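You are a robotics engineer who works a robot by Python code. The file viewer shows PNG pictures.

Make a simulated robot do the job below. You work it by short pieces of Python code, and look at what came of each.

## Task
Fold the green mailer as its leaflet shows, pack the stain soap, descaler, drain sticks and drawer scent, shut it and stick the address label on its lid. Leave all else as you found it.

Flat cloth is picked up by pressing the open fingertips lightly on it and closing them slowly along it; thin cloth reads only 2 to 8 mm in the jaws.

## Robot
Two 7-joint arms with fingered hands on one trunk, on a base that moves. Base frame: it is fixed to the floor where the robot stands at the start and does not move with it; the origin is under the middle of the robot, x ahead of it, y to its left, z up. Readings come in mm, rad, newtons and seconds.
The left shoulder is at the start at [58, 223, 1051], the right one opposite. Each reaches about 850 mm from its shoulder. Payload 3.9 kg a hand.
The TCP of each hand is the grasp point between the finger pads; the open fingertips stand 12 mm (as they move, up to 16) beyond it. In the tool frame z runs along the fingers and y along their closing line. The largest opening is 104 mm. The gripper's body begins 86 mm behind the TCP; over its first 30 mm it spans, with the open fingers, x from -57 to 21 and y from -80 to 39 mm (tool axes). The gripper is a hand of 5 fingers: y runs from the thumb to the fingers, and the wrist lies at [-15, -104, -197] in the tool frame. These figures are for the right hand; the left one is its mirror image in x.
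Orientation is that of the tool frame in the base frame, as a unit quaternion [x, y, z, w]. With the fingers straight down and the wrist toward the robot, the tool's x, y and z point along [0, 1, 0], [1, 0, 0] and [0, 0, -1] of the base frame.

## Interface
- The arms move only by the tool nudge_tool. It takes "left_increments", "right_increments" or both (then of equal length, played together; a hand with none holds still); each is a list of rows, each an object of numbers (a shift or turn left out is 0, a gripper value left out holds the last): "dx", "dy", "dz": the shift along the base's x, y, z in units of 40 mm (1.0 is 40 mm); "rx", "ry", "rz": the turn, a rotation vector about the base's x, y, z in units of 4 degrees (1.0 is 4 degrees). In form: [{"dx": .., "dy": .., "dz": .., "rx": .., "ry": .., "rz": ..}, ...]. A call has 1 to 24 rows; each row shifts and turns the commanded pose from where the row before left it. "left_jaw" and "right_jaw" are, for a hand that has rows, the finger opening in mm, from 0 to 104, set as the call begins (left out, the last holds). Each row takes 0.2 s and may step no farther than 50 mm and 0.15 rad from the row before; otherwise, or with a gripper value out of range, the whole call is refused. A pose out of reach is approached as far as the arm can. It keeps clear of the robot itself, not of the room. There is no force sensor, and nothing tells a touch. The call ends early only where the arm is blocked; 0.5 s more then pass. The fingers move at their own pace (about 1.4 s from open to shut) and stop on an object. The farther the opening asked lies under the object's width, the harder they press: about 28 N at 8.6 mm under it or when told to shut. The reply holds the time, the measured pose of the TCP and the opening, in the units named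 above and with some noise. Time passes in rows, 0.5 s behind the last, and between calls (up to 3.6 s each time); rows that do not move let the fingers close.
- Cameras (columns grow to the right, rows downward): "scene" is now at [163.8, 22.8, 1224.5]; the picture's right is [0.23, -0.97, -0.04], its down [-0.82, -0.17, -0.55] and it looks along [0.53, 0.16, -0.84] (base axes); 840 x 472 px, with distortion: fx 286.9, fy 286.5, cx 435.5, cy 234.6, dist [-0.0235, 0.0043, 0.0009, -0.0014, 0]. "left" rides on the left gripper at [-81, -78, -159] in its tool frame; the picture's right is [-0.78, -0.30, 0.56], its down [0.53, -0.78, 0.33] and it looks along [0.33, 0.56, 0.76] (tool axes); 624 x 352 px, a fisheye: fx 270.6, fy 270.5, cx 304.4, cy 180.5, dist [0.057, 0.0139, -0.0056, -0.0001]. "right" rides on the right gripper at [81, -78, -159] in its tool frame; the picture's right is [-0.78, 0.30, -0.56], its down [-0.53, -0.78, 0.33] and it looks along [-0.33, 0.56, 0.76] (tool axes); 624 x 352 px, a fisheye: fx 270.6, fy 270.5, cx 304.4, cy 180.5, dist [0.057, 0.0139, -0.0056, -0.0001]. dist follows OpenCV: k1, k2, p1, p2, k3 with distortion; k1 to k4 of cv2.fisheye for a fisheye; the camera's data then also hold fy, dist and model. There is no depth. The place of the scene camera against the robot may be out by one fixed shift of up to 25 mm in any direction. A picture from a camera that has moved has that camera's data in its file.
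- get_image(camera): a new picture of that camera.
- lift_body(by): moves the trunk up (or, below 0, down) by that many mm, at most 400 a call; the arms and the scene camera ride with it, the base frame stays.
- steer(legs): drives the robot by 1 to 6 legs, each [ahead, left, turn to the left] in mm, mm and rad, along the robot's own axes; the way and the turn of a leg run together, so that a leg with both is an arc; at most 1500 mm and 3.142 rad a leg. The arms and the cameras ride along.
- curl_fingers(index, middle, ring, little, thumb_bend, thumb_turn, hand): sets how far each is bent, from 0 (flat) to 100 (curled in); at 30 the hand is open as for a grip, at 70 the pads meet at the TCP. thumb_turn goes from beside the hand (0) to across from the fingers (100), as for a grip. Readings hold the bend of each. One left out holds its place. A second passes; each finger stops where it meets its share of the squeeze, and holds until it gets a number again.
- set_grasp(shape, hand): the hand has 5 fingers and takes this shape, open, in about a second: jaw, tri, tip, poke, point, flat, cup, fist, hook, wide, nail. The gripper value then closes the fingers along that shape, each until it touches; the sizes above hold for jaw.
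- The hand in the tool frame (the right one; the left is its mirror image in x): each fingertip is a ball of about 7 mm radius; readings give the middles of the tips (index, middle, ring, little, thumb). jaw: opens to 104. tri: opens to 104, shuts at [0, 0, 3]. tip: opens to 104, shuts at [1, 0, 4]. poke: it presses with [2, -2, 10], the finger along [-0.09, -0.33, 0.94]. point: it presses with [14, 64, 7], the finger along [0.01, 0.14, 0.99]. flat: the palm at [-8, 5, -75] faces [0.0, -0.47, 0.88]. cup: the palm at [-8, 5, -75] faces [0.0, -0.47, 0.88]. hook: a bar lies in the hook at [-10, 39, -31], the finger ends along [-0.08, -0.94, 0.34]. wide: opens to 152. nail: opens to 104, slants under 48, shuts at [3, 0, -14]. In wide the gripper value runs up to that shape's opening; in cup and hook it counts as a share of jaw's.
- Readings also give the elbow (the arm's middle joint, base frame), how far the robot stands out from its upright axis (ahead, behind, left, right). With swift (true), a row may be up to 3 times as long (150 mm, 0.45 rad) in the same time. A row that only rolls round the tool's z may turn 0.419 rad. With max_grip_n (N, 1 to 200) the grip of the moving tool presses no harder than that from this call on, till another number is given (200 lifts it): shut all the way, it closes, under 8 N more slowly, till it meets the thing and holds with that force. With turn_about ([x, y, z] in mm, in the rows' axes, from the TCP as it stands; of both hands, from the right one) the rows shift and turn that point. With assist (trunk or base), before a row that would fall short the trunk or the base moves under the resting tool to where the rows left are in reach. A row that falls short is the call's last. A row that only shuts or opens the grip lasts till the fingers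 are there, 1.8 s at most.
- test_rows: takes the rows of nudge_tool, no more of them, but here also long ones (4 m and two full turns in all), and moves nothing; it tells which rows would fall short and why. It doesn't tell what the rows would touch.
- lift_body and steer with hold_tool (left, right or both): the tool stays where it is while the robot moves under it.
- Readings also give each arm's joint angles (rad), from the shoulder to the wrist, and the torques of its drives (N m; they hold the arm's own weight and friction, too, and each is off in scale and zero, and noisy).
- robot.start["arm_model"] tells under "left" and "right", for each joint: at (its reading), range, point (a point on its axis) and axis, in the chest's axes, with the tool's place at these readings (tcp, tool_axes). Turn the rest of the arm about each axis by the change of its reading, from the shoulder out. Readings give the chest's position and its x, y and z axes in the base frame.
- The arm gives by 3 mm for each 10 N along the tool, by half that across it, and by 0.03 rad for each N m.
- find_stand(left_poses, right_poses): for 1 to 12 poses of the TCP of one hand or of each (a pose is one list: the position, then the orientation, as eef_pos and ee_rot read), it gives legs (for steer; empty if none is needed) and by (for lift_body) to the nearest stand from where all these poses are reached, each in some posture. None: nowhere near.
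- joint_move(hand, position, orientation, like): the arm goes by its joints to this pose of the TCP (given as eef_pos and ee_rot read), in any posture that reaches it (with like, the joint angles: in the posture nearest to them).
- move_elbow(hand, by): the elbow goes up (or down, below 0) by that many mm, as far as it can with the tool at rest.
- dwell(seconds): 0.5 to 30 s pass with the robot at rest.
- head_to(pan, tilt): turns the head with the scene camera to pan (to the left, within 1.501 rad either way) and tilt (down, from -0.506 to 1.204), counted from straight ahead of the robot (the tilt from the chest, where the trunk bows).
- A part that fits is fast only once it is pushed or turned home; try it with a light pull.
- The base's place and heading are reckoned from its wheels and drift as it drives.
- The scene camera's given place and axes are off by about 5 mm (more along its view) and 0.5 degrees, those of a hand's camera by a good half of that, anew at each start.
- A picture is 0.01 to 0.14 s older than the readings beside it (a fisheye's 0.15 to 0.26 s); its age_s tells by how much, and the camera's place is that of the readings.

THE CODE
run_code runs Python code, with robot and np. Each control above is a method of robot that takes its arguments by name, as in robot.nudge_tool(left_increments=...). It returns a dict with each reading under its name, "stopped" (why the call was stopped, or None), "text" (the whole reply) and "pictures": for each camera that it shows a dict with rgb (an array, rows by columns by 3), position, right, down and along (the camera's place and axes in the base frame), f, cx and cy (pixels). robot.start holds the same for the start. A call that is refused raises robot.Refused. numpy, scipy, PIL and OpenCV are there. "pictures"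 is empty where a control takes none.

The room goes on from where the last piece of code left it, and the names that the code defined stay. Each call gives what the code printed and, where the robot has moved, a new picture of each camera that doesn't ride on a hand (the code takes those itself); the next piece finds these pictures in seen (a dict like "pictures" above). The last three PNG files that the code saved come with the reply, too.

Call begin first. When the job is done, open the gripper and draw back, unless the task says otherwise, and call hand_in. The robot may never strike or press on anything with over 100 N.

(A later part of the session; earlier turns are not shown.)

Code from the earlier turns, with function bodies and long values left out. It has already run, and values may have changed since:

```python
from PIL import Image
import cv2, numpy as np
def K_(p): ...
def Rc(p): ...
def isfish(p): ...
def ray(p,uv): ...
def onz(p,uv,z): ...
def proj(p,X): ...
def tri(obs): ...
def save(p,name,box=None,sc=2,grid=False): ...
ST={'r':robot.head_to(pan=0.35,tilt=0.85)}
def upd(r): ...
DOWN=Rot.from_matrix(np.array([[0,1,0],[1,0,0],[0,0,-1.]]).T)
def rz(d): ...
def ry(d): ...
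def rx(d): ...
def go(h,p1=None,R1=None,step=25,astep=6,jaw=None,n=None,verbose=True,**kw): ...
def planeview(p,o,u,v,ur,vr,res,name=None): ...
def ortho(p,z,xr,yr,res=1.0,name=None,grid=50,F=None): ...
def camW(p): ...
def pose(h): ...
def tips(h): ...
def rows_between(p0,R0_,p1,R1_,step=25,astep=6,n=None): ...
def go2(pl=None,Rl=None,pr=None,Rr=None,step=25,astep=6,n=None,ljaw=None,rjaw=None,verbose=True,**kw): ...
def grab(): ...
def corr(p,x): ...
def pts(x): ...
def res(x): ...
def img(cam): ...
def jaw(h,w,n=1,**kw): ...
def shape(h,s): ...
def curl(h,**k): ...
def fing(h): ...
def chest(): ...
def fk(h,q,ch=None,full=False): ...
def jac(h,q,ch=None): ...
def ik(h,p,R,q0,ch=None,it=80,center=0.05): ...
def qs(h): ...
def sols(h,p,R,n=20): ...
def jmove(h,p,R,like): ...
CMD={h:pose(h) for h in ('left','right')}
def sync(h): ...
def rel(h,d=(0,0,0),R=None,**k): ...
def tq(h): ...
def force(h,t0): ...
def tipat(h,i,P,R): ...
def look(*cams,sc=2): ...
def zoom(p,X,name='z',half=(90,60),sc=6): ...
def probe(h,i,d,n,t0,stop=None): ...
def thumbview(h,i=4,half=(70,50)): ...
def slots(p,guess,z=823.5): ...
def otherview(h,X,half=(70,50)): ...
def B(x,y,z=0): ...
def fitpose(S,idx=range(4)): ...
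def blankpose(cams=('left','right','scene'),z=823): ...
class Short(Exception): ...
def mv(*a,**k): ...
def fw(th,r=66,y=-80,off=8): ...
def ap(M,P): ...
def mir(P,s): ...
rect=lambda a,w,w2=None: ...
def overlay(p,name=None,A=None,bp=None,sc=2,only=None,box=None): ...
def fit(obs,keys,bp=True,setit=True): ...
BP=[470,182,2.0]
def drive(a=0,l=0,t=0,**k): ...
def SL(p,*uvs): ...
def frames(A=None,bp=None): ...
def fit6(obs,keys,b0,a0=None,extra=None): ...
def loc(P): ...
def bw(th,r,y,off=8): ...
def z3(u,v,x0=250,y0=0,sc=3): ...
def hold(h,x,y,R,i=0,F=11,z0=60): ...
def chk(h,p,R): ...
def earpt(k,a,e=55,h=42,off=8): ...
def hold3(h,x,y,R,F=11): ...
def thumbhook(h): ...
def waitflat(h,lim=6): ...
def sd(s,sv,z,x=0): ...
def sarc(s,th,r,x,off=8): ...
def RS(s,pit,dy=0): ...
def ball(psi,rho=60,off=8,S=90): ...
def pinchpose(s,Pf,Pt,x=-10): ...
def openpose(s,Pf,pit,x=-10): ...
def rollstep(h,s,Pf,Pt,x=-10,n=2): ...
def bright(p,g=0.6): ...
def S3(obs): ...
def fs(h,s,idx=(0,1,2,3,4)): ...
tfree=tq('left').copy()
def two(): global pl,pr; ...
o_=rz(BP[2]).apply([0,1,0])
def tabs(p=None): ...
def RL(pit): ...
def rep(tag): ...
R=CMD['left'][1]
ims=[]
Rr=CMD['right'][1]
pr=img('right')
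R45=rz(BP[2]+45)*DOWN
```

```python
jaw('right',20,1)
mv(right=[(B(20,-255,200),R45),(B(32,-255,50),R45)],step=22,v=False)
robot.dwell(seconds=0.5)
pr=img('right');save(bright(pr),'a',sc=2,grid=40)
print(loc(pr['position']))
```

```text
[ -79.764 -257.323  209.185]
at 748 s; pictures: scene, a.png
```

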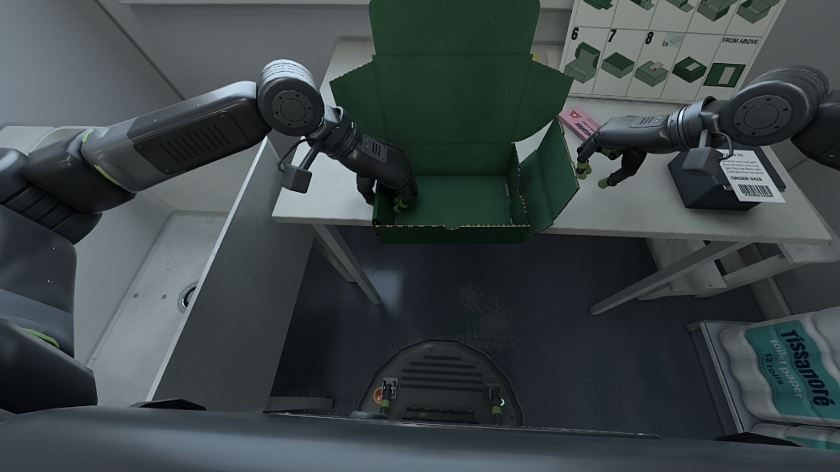

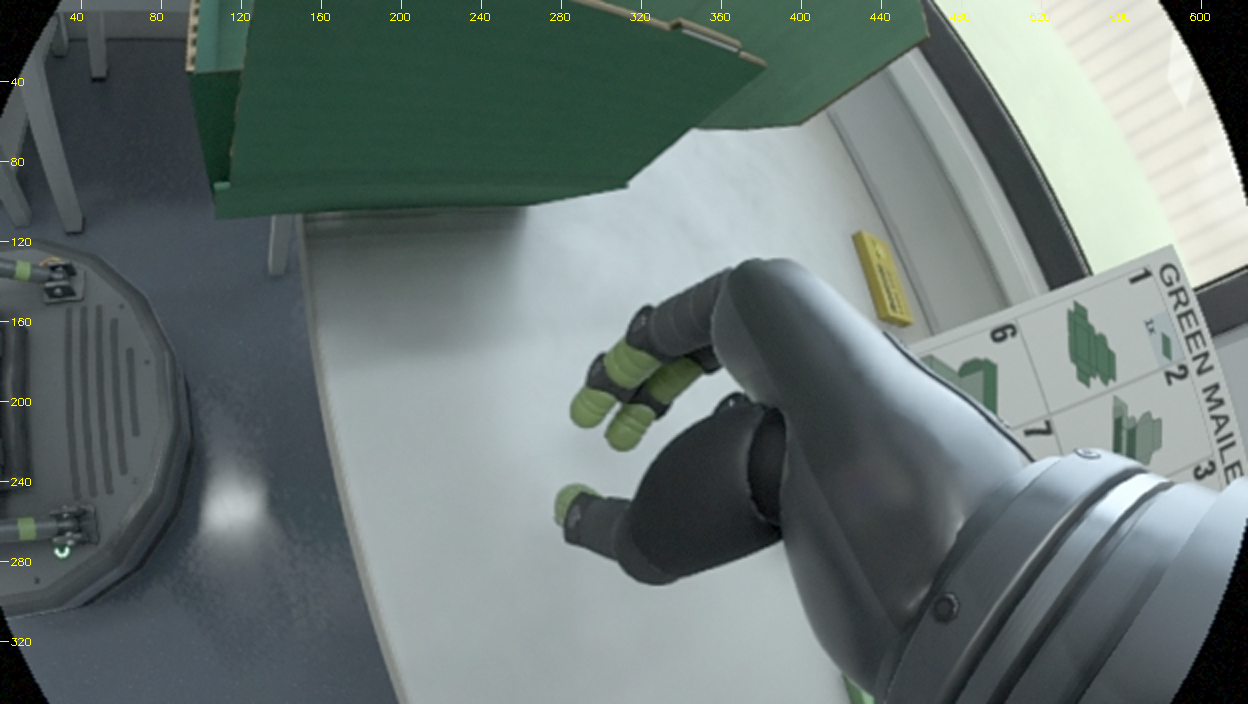

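```python
Rn=rz(BP[2])*rx(10)*rz(45)*DOWN
cam=B(-62,-240,218)
p=cam-Rn.apply([81,-78,-159]);print(loc(p))
mv(right=(p,Rn),step=15,v=False)
robot.dwell(seconds=0.5)
pr=img('right');save(bright(pr),'a',sc=2,grid=40)
save(bright(pr),'b',box=(160,0,400,110),sc=6,grid=20)
```

```text
[  50.43  -214.479   61.047]
at 751 s; pictures: scene, a.png, b.png
```

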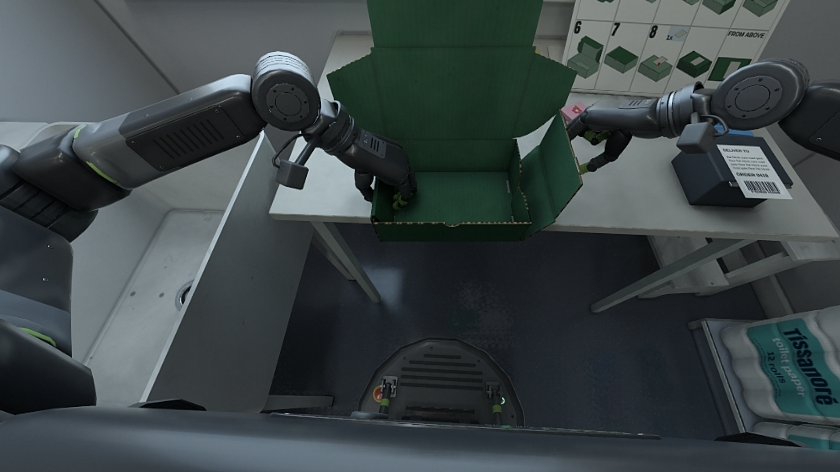

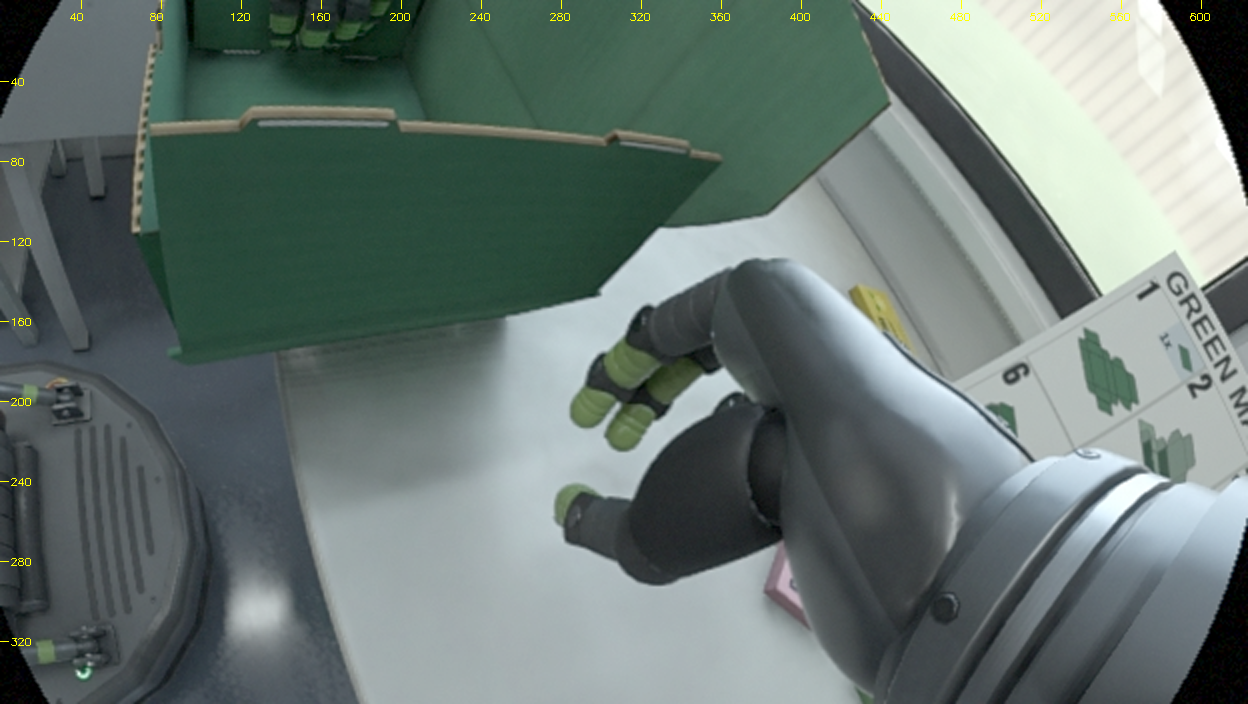

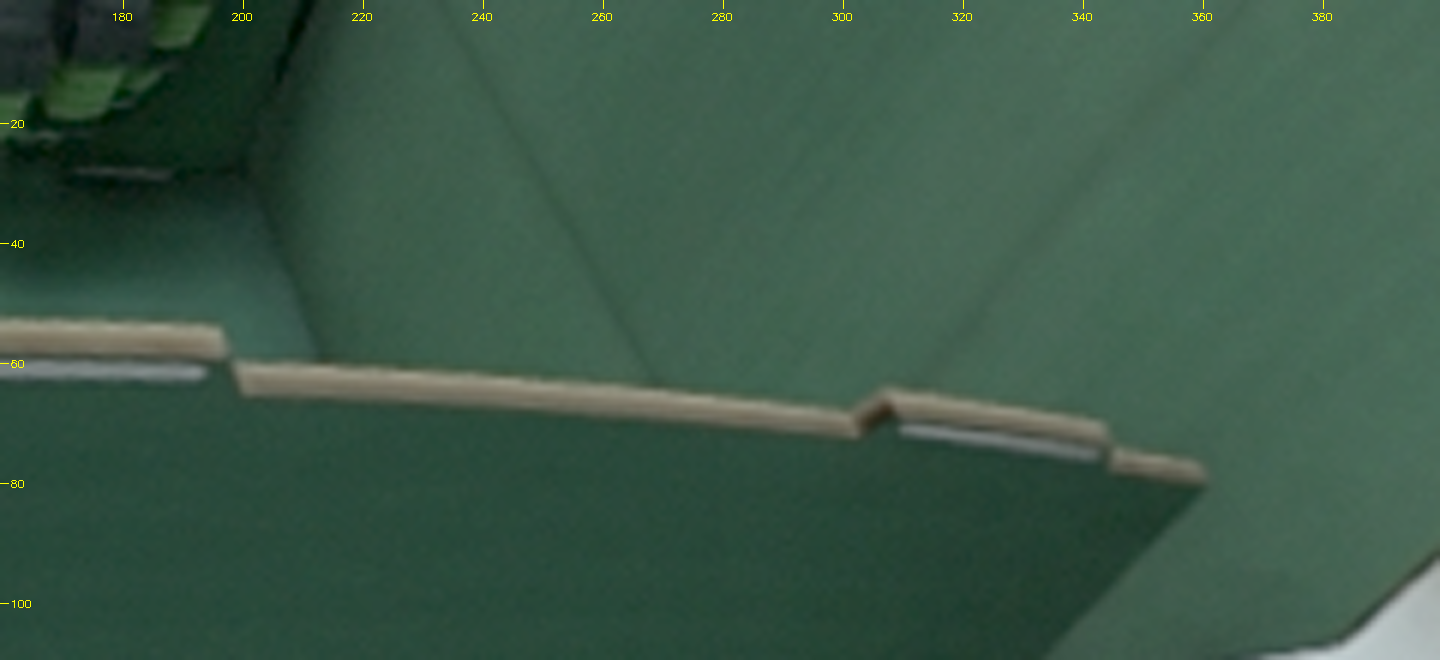

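```python
mv(right=[(B(32,-255,70),R45),(B(20,-255,200),R45),(B(0,-20,200),rz(BP[2]+35)*DOWN)],step=22,rjaw=0,v=False)
jaw('left',0,6)
mv(right=(B(0,-10,30),rz(BP[2]+35)*DOWN),step=18,v=False)
def avg(c,n=4):
    ps_=[img(c) for _ in range(n)];q=dict(ps_[-1]);q['rgb']=np.mean([p['rgb'] for p in ps_],0).astype(np.uint8);return q
upd(robot.dwell(seconds=0.6))
pr=avg('right');save(bright(pr),'a',sc=2,grid=40)
u,v=proj(pr,B(-38,114,2)[None])[0].astype(int);print(u,v,fs('left',1),ST['r']['left_grip_width'])
save(bright(pr,0.5),'b',box=(max(u-60,0),max(v-45,0),u+70,v+35),sc=10,grid=10)
```

```text
172 109 [(15, 21), (17, 21), (16, 25), (19, 36), (-3, 23)] 9.2
at 760 s; pictures: scene, a.png, b.png
```

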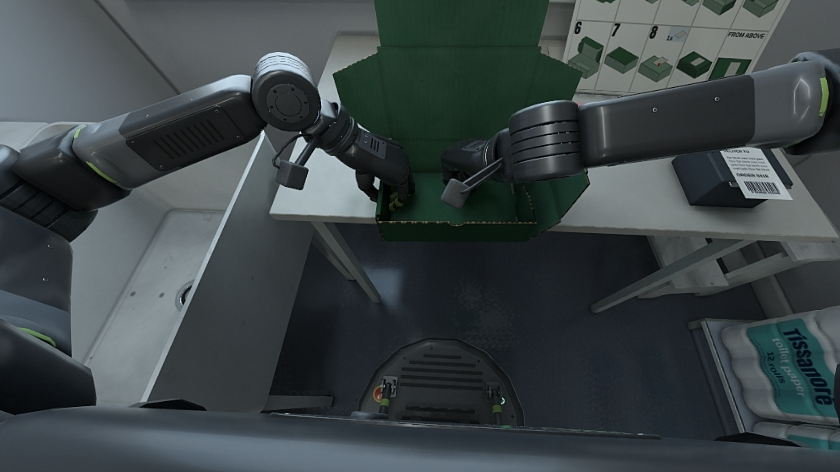

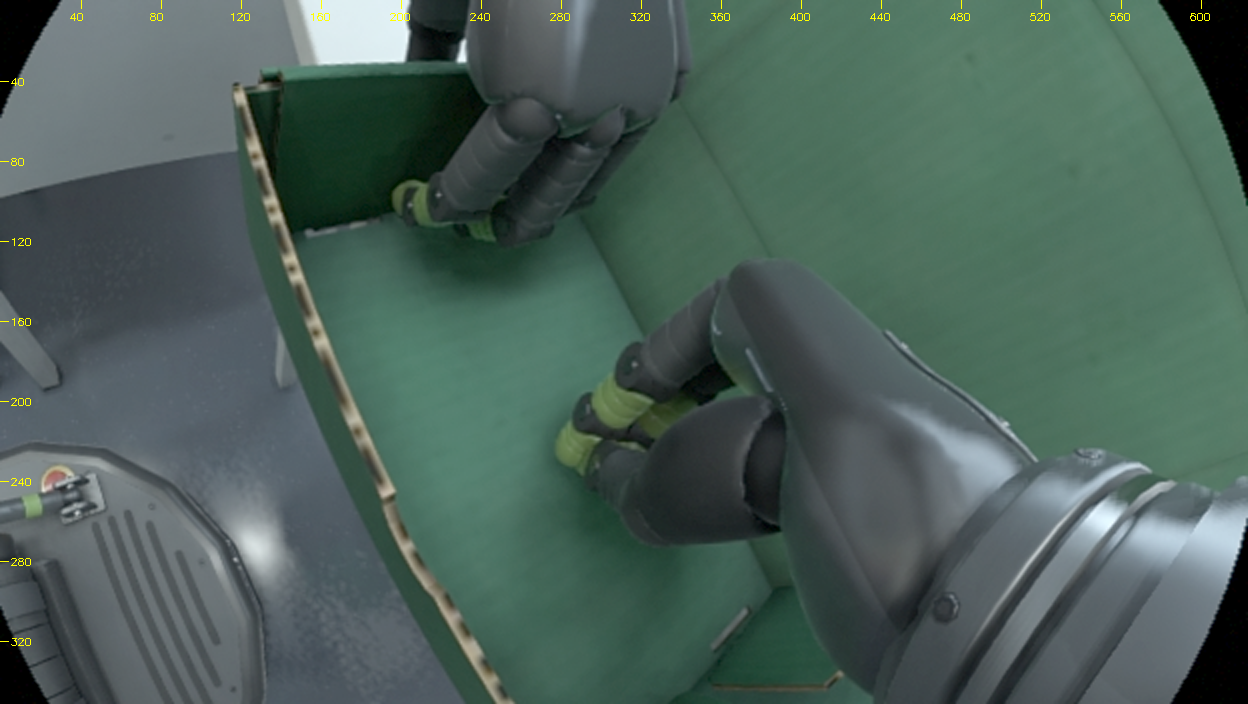

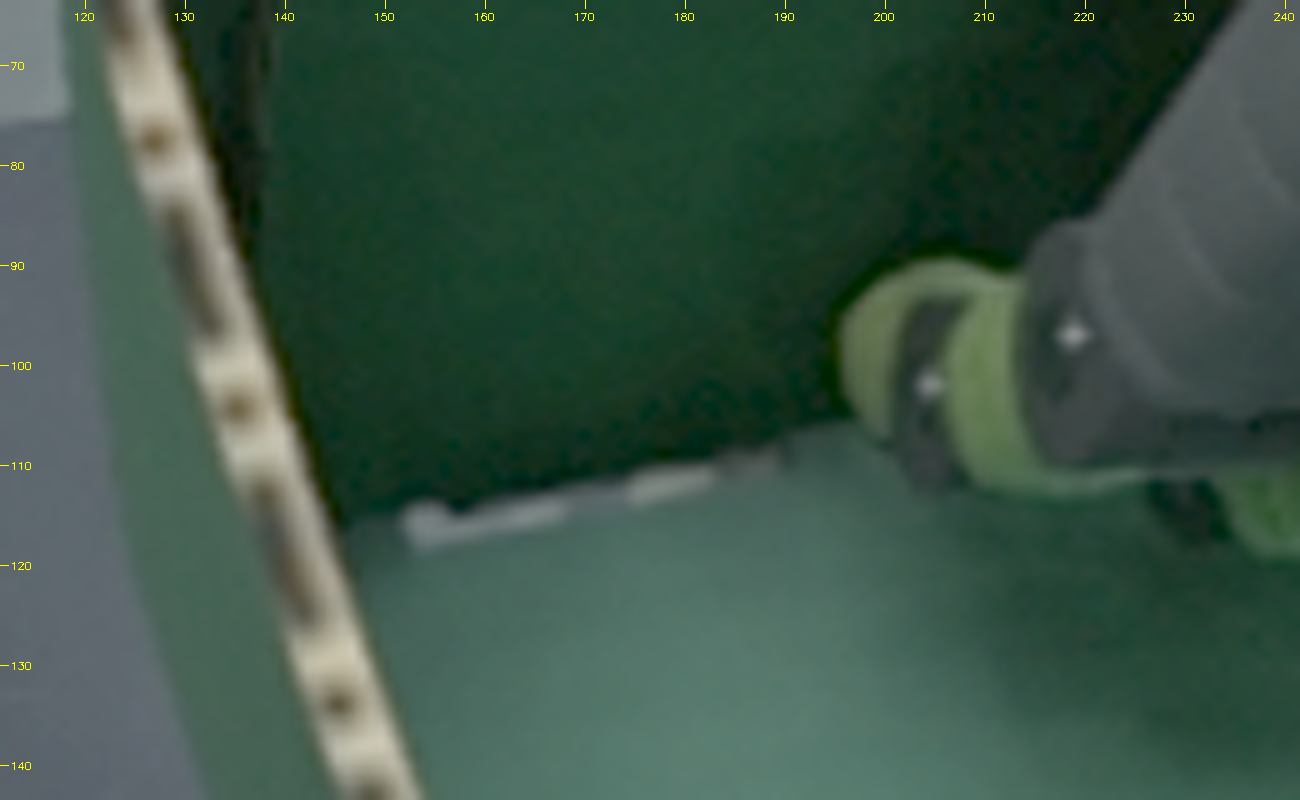

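```python
pr=avg('right',10)
def enh(p,lo,hi,ch=None):
    a=p['rgb'].astype(float)
    if ch is not None: a=np.repeat(a[...,ch:ch+1],3,2)
    return (np.clip((a-lo)/(hi-lo),0,1)**0.7*255).astype(np.uint8)
save(enh(pr,0,40),'a',box=(135,90,205,130),sc=18,grid=10)
save(enh(pr,0,150),'b',box=(110,20,180,65),sc=16,grid=10)
pl=avg('left');save(bright(pl),'c',box=(300,120,420,230),sc=8,grid=10)
```

```text
at 760 s; pictures: a.png, b.png, c.png
```

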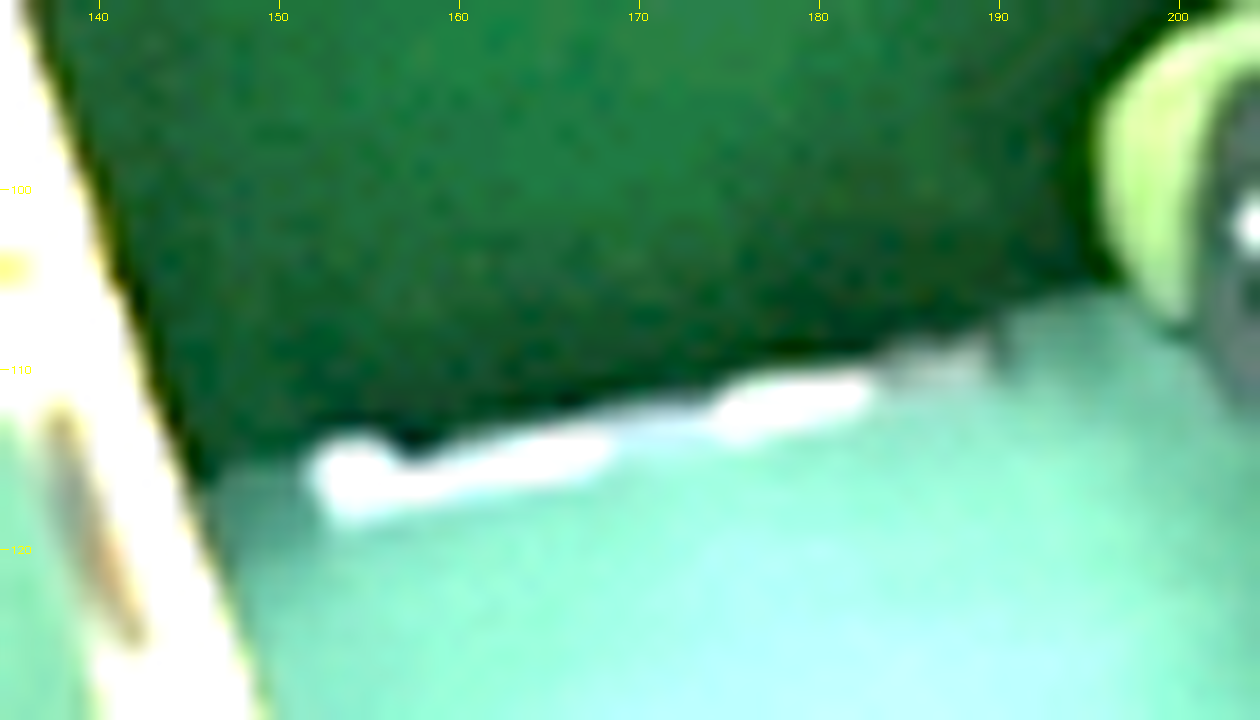

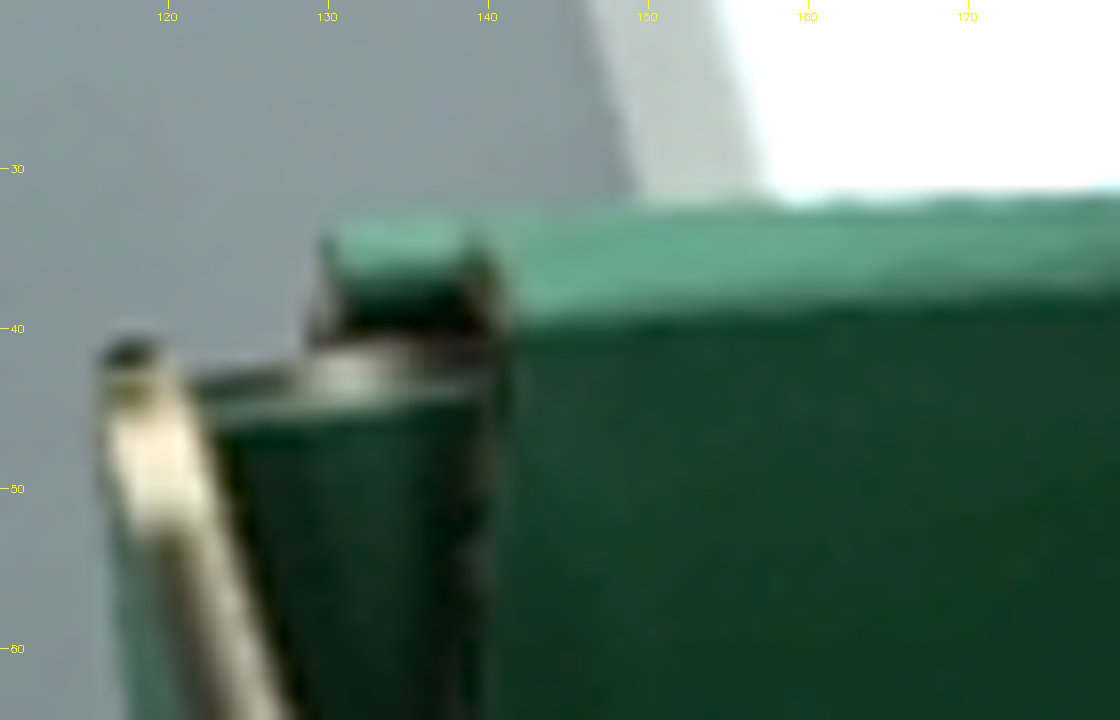

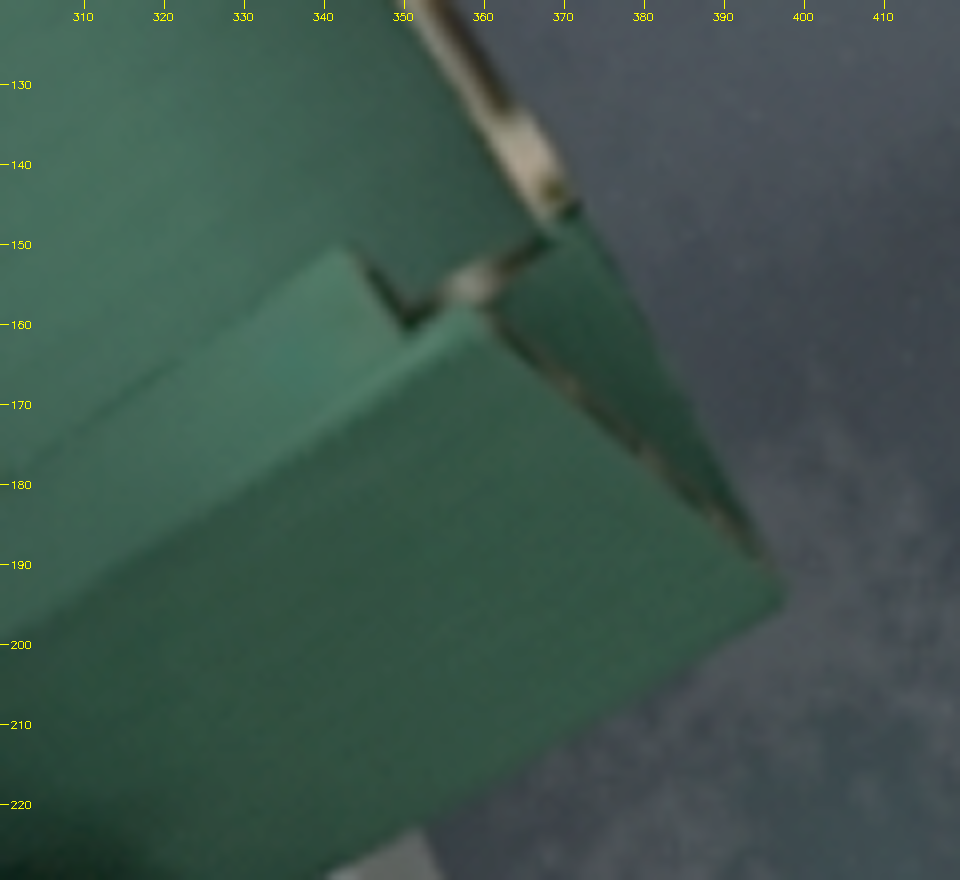

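```python
mv(right=(B(0,-35,30),rz(BP[2]+38)*DOWN),step=18,v=False)
def close(tag=''):
    global pr
    pr=avg('right',3)
    u,v=proj(pr,B(-38,112,2)[None])[0].astype(int);a=cv2.resize(bright(pr,0.5)['rgb'][v-22:v+18,u-35:u+45],None,fx=8,fy=8,interpolation=cv2.INTER_CUBIC)
    u,v=proj(pr,B(-62,118,80)[None])[0].astype(int);v=max(v,20);b=cv2.resize(bright(pr,0.6)['rgb'][v-20:v+20,u-35:u+35],None,fx=8,fy=8,interpolation=cv2.INTER_CUBIC)
    ims.append(np.hstack([a,b]));print(tag,ST['r']['left_grip_width'],fs('left',1),force('left',tfree).round(1),(CMD['left'][0]-pose('left')[0]).round(1))
ims=[];upd(robot.dwell(seconds=0.5));close('start')
c=CMD['left'][0]+CMD['left'][1].apply([0,0,3])
for pit in (13,21,29):
    R=RL(pit);mv(left=(c-R.apply([0,0,3])-[0,0,3],R),astep=3,v=False);jaw('left',0,2);close(pit)
Image.fromarray(np.vstack(ims)).save('a.png')
```

```text
start 9.8 [(15, 22), (16, 23), (15, 24), (19, 36), (-2, 25)] [ 0.7 -1.7 -2.1] [ 3.7 -0.6  0.8]
13 9.5 [(15, 19), (15, 20), (13, 22), (21, 32), (-3, 24)] [ 0.5 -1.3  0.9] [ 3.6 -0.3  0.1]
21 11.1 [(16, 18), (16, 19), (14, 21), (23, 31), (-2, 25)] [ 1.3 -4.3  0.9] [2.7 0.4 0. ]
29 14.8 [(16, 19), (17, 18), (14, 22), (23, 31), (-2, 28)] [ 1.  -6.5  7.9] [ 2.6 -0.3 -1.9]
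at 766 s; pictures: scene, a.png
```

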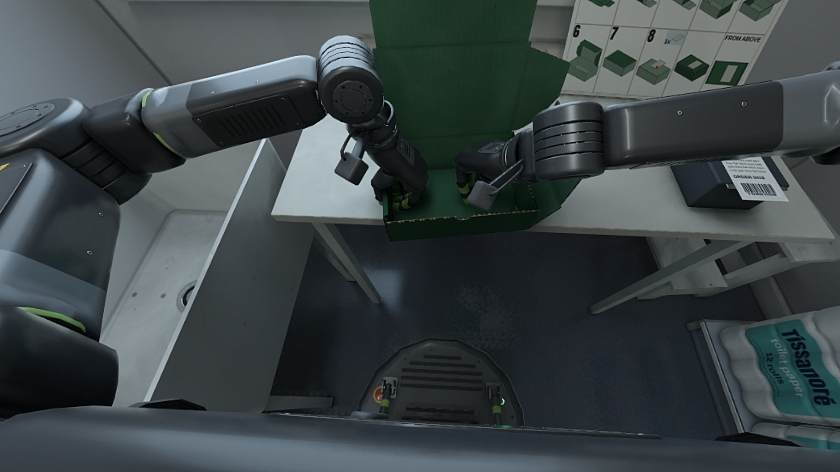

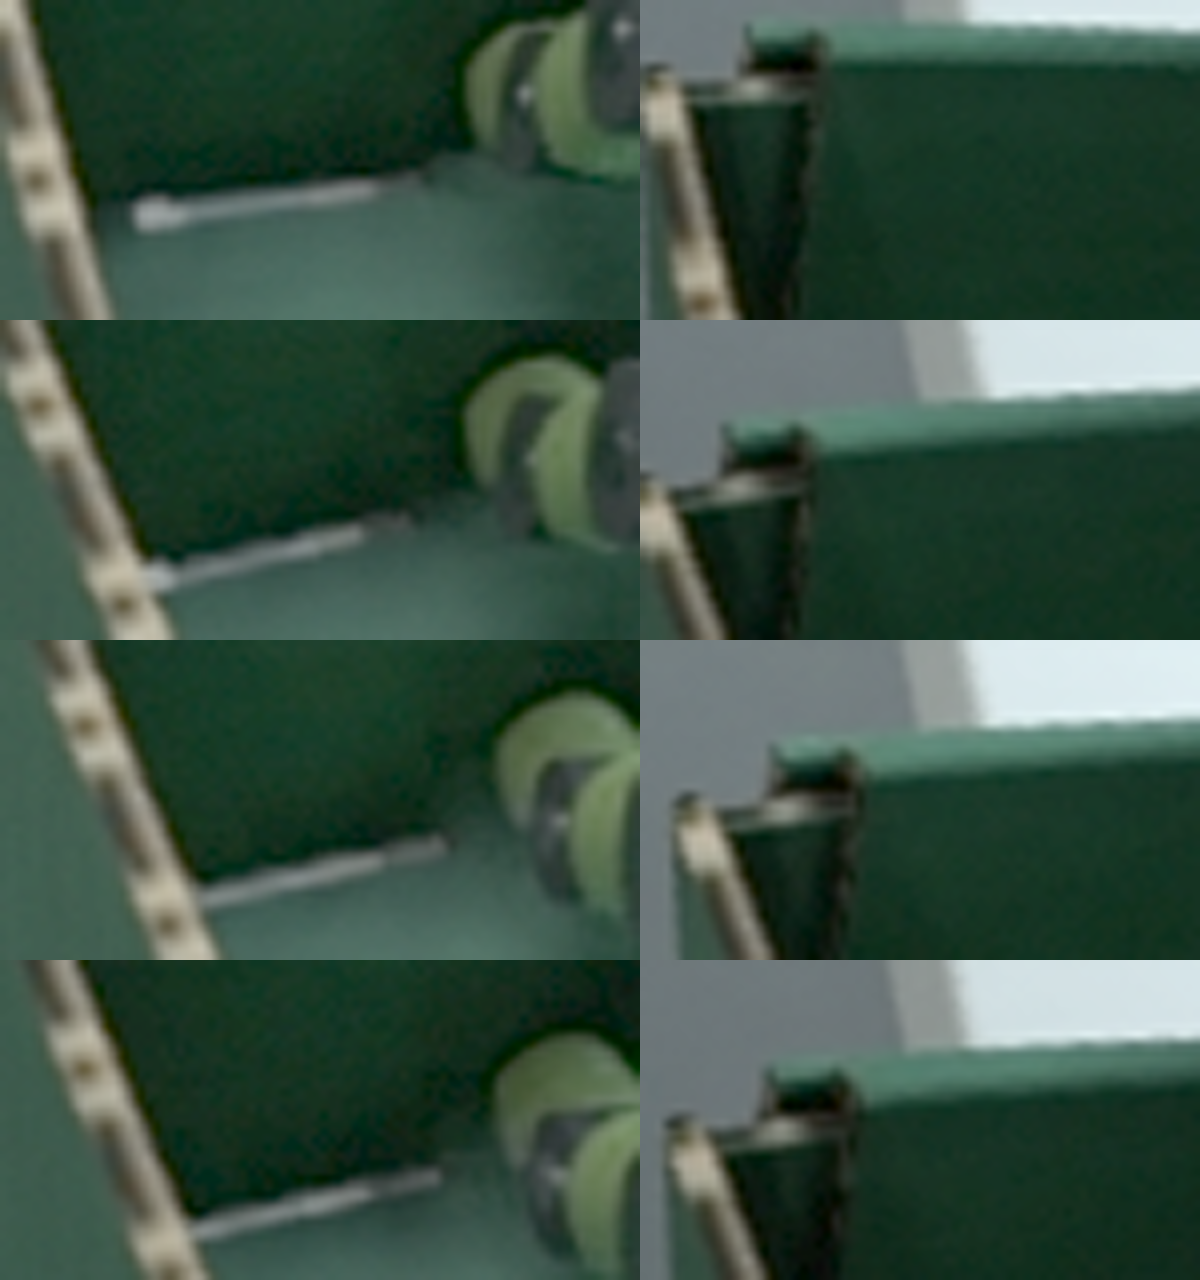

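```python
mv(right=(B(0,-40,200),rz(BP[2]+60)*DOWN),step=20,v=False)
jaw('left',13,3)
R=RL(5);mv(left=(c-R.apply([0,0,3]),R),astep=4,v=False)
jaw('left',0,4)
R2=rz(-6)*R
print(chk('left',CMD['left'][0]+[52,0,1],R2))
mv(left=(CMD['left'][0]+[52,0,1],R2),step=6,astep=1,v=False)
upd(robot.dwell(seconds=0.5))
ps=img('scene');pr=img('right');pl=img('left')
save(bright(ps),'a',box=(330,60,610,260),sc=4,grid=True);save(bright(pr),'b',box=(100,60,380,352),sc=3,grid=True)
print(fs('left',1),ST['r']['left_grip_width'])
```

```text
ik [ 1.3   0.74 -1.24  1.74  1.68 -1.26 -0.72] e 0.0 m 0.75 elbow [ 269.  576. 1024.] wrist [ 463.  345. 1055.]
None
[(18, 22), (18, 22), (16, 26), (23, 37), (0, 24)] 7.7
at 775 s; pictures: scene, a.png, b.png
```

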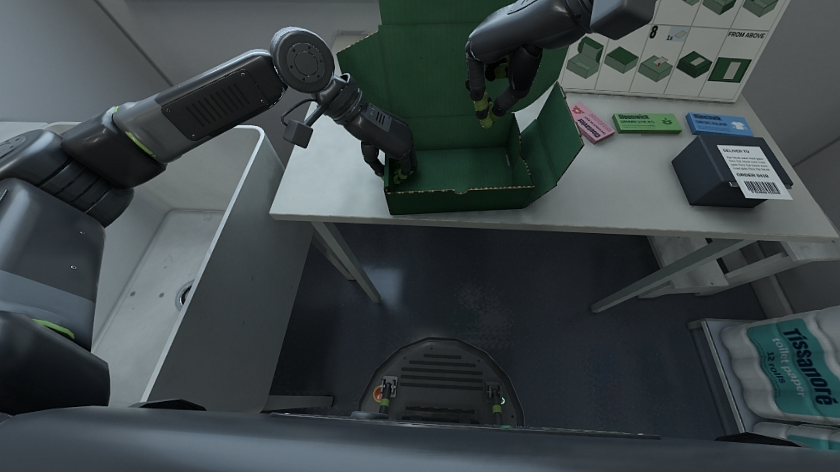

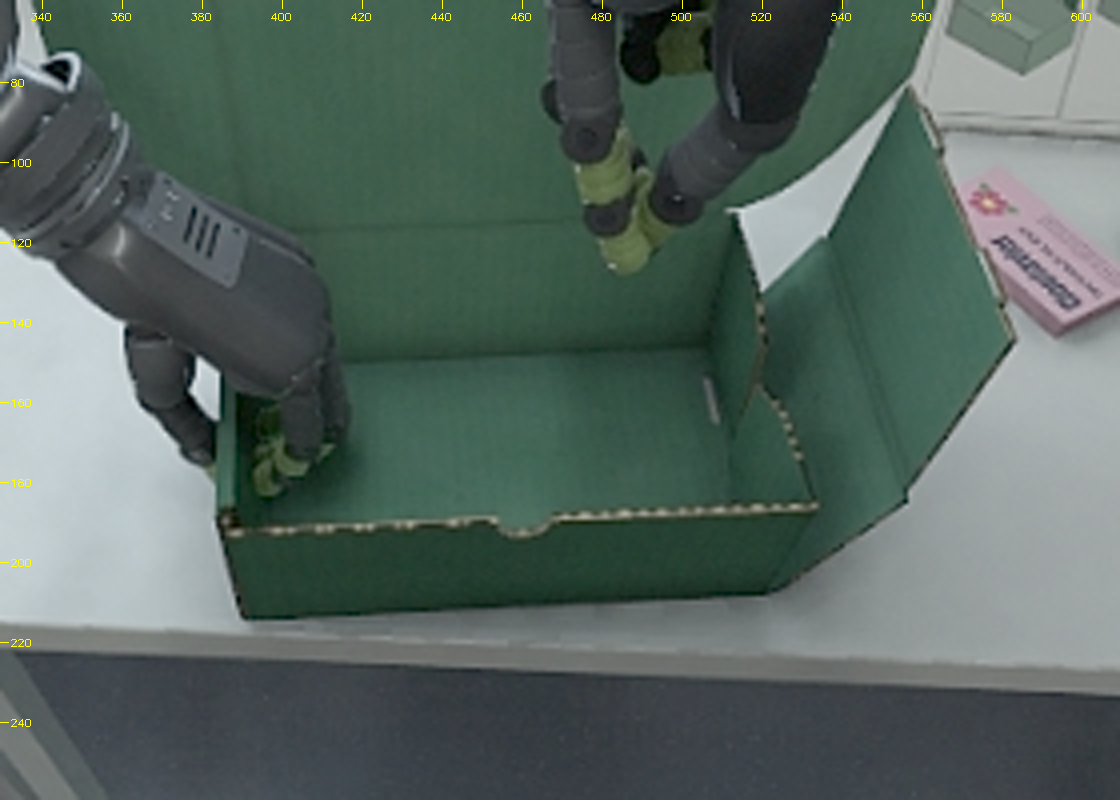

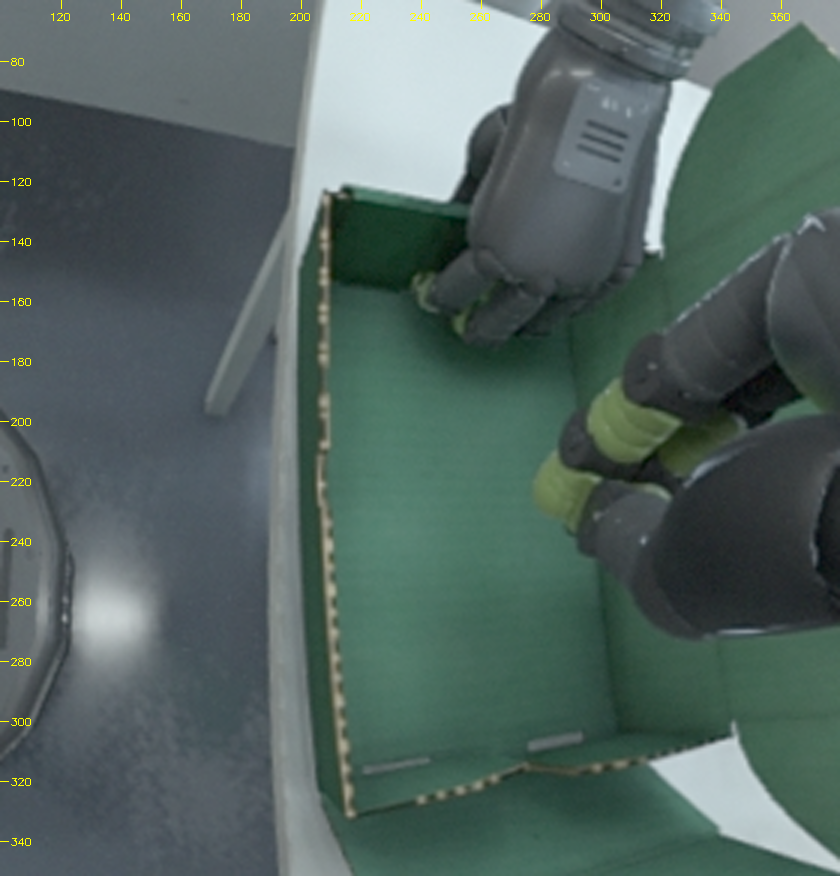

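```python
RF=onz(pr,(232.3,314.5),823.5)[0];RB=onz(pr,(284.5,306.5),823.5)[0]
FLc=onz(ps,(390.3,213.6),822)[0];FRc=onz(ps,(521.5,207.5),822)[0]
print(RF,RB,FLc,FRc,onz(ps,(507.5,159.5),823.5),onz(ps,(506,146),824.5),onz(ps,(420,149.8),824.5),onz(pr,(200,148),822),onz(pr,(206.5,323.5),822))
yaw=np.degrees(np.arctan2(RB[1]-RF[1],RB[0]-RF[0]));y2=np.degrees(np.arctan2(FRc[0]-FLc[0],FLc[1]-FRc[1]));print(yaw,y2)
print(tri([(pr,(215,122)),(ps,(384.3,187))]),tri([(pr,(208.5,123.5)),(ps,(386,192.5))]),tri([(pr,(216,331.5)),(ps,(533.5,186))]),tri([(pr,(344,303)),(ps,(513,112.5))]))
print(tips('left'))
```

```text
[420.127  26.166 823.5  ] [499.687  29.575 823.5  ] [375.165 255.79  822.   ] [400.599  14.95  822.   ] [[514.696  33.803 823.5  ]] [[550.78   34.785 824.5  ]] [[531.052 213.426 824.5  ]] [[373.299 259.522 822.   ]] [[385.282  16.884 822.   ]]
2.453647889377766 6.028262851791046
(array([370.633, 251.91 , 908.547]), [0.0, 0.0]) (array([363.052, 249.124, 905.598]), [0.6, 0.6]) (array([368.561,  25.778, 928.164]), [1.6, 1.6]) (array([536.16 ,  37.508, 916.447]), [5.9, 5.9])
[[440.903 250.364 843.748]
 [452.267 251.429 843.666]
 [469.502 253.596 848.314]
 [483.845 247.407 859.134]
 [442.495 268.762 846.205]]
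at 775 s; pictures: none, as the robot has not moved
```

```python
mv(left=(CMD['left'][0]+[0,0,-3],CMD['left'][1]),step=2,v=False)
jaw('left',13,5)
upd(robot.dwell(seconds=0.5))
ps=img('scene');pr=img('right');pl=img('left')
save(bright(ps),'a',box=(330,60,610,260),sc=4,grid=True);save(bright(pr),'b',box=(100,60,380,352),sc=3,grid=True)
print(tips('left'),ST['r']['left_grip_width'],force('left',tfree))
```

```text
[[434.406 245.631 838.409]
 [451.456 248.408 840.098]
 [467.948 249.915 842.776]
 [483.078 245.28  855.241]
 [442.056 270.163 843.335]] 12.5 [ 1.486 -2.118 -4.453]
at 779 s; pictures: scene, a.png, b.png
```

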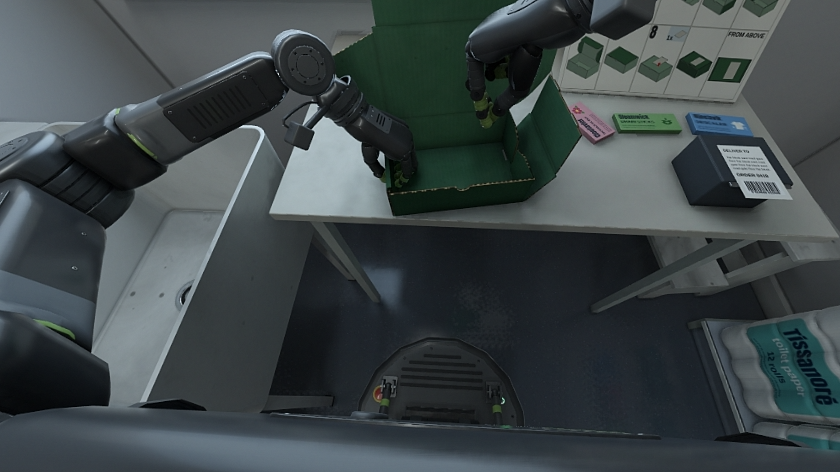

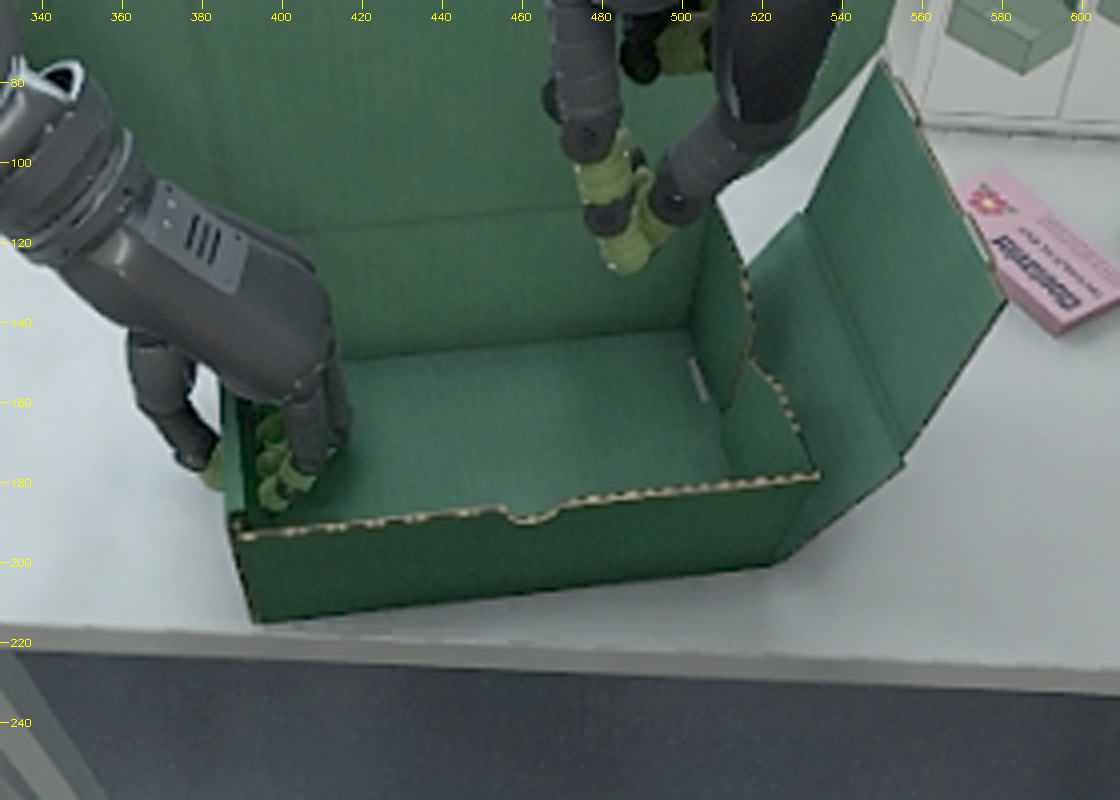

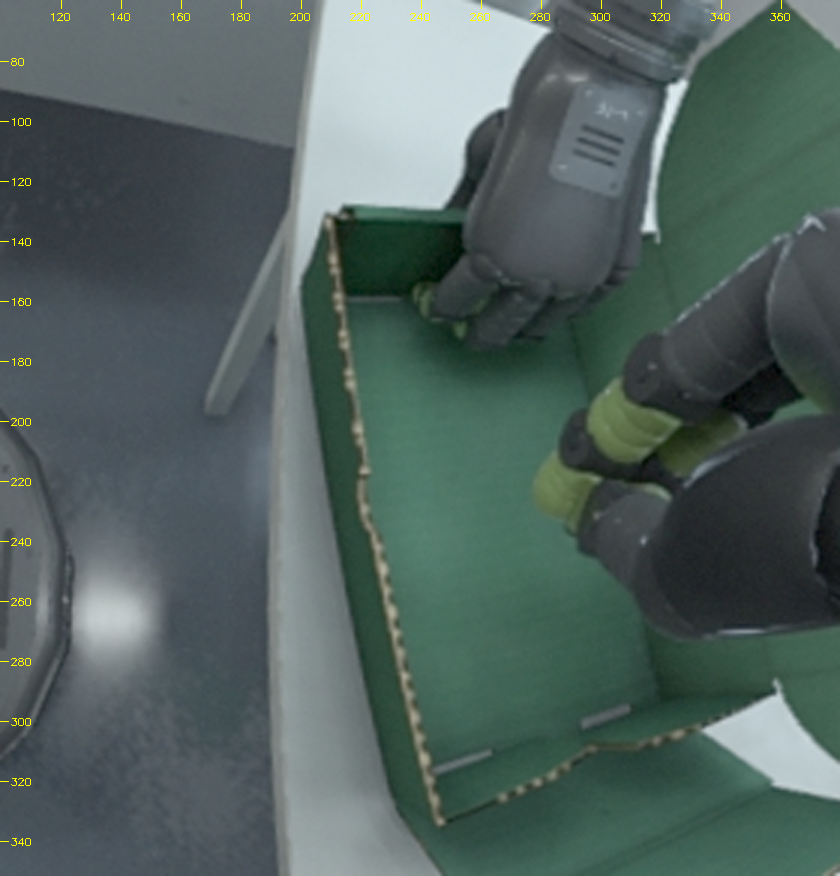

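```python
print('slotRB',tri([(pr,(301.5,298)),(ps,(504,154.3))]),onz(pr,(301.5,298),823.5),onz(ps,(504,154.3),823.5))
print('front right bottom',tri([(pr,(231.5,327)),(ps,(522.5,200.3))]),onz(ps,(522.5,200.3),822))
print('front left bottom',tri([(pr,(200.5,153)),(ps,(393,214.6))]),onz(ps,(393,214.6),822))
print('front top L',tri([(pr,(209.5,131)),(ps,(388.5,193.3))]),'R',tri([(pr,(246.5,333.5)),(ps,(534,178))]))
print('roll top',tri([(pr,(215,128.5)),(ps,(386.5,187.5))]))
print('back top R',tri([(pr,(358.5,288)),(ps,(508.5,109.5))]))
```

```text
slotRB (array([534.011,  38.506, 817.563]), [0.0, 0.0]) [[530.165  39.002 823.5  ]] [[528.365  40.042 823.5  ]]
front right bottom (array([420.634,   9.121, 816.138]), [0.7, 0.7]) [[416.797  11.628 822.   ]]
front left bottom (array([374.39 , 251.316, 821.109]), [0.7, 0.7]) [[373.268 250.553 822.   ]]
front top L (array([368.398, 246.839, 894.769]), [0.4, 0.4]) R (array([409.492,  13.058, 897.115]), [0.0, 0.0])
roll top (array([374.263, 249.226, 900.759]), [1.4, 1.4])
back top R (array([576.457,  45.101, 896.84 ]), [2.9, 2.9])
at 779 s; pictures: none, as the robot has not moved
```

```python
BP[:]=[470.5,144.7,10.3]
print(loc(tips('left')).round(0))
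shape('right','point');curl('right',index=0);upd(robot.dwell(seconds=2.5));print(fing('right'),ST['r']['right_fingertips'])
Rp=rz(BP[2]+84)*ry(8)*DOWN
tg=tipat('right',0,B(-55,112,110),Rp);print(chk('right',*tg))
mv(right=tipat('right',0,B(-60,70,190),Rp),step=20,v=False)
mv(right=tipat('right',0,B(-55,110,112),Rp),step=12,v=False)
upd(robot.dwell(seconds=0.5))
print(loc(tips('right')).round(0))
look('left','right');save(bright(img('scene')),'a',box=(330,60,610,260),sc=4,grid=True)
```

```text
[[-17. 106.  16.]
 [ -0. 105.  18.]
 [ 16. 104.  21.]
 [ 30.  97.  33.]
 [ -6. 129.  21.]]
fingers 50.7 [1.0, 100.0, 100.0, 99.0, 99.0, 86.0] [[12.6, 96.4, -24.3], [-9.8, -6.7, -56.6], [-25.0, -10.4, -63.3], [-36.4, -9.9, -65.9], [18.0, 28.9, -25.0]]
None [[12.6, 96.4, -24.3], [-9.8, -6.7, -56.6], [-25.0, -10.4, -63.3], [-36.4, -9.9, -65.9], [18.0, 28.9, -25.0]]
ik [ 1.56  0.47 -1.37  1.75  1.69 -1.27 -0.38] e 0.0 m 0.74 elbow [ 331. -207. 1082.] wrist [ 437.   73. 1131.]
None
[[-55. 107. 113.]
 [-43.   8. 159.]
 [-28.   4. 166.]
 [-16.   4. 168.]
 [-67.  42. 122.]]
at 788 s; pictures: scene, left.png, right.png, a.png
```

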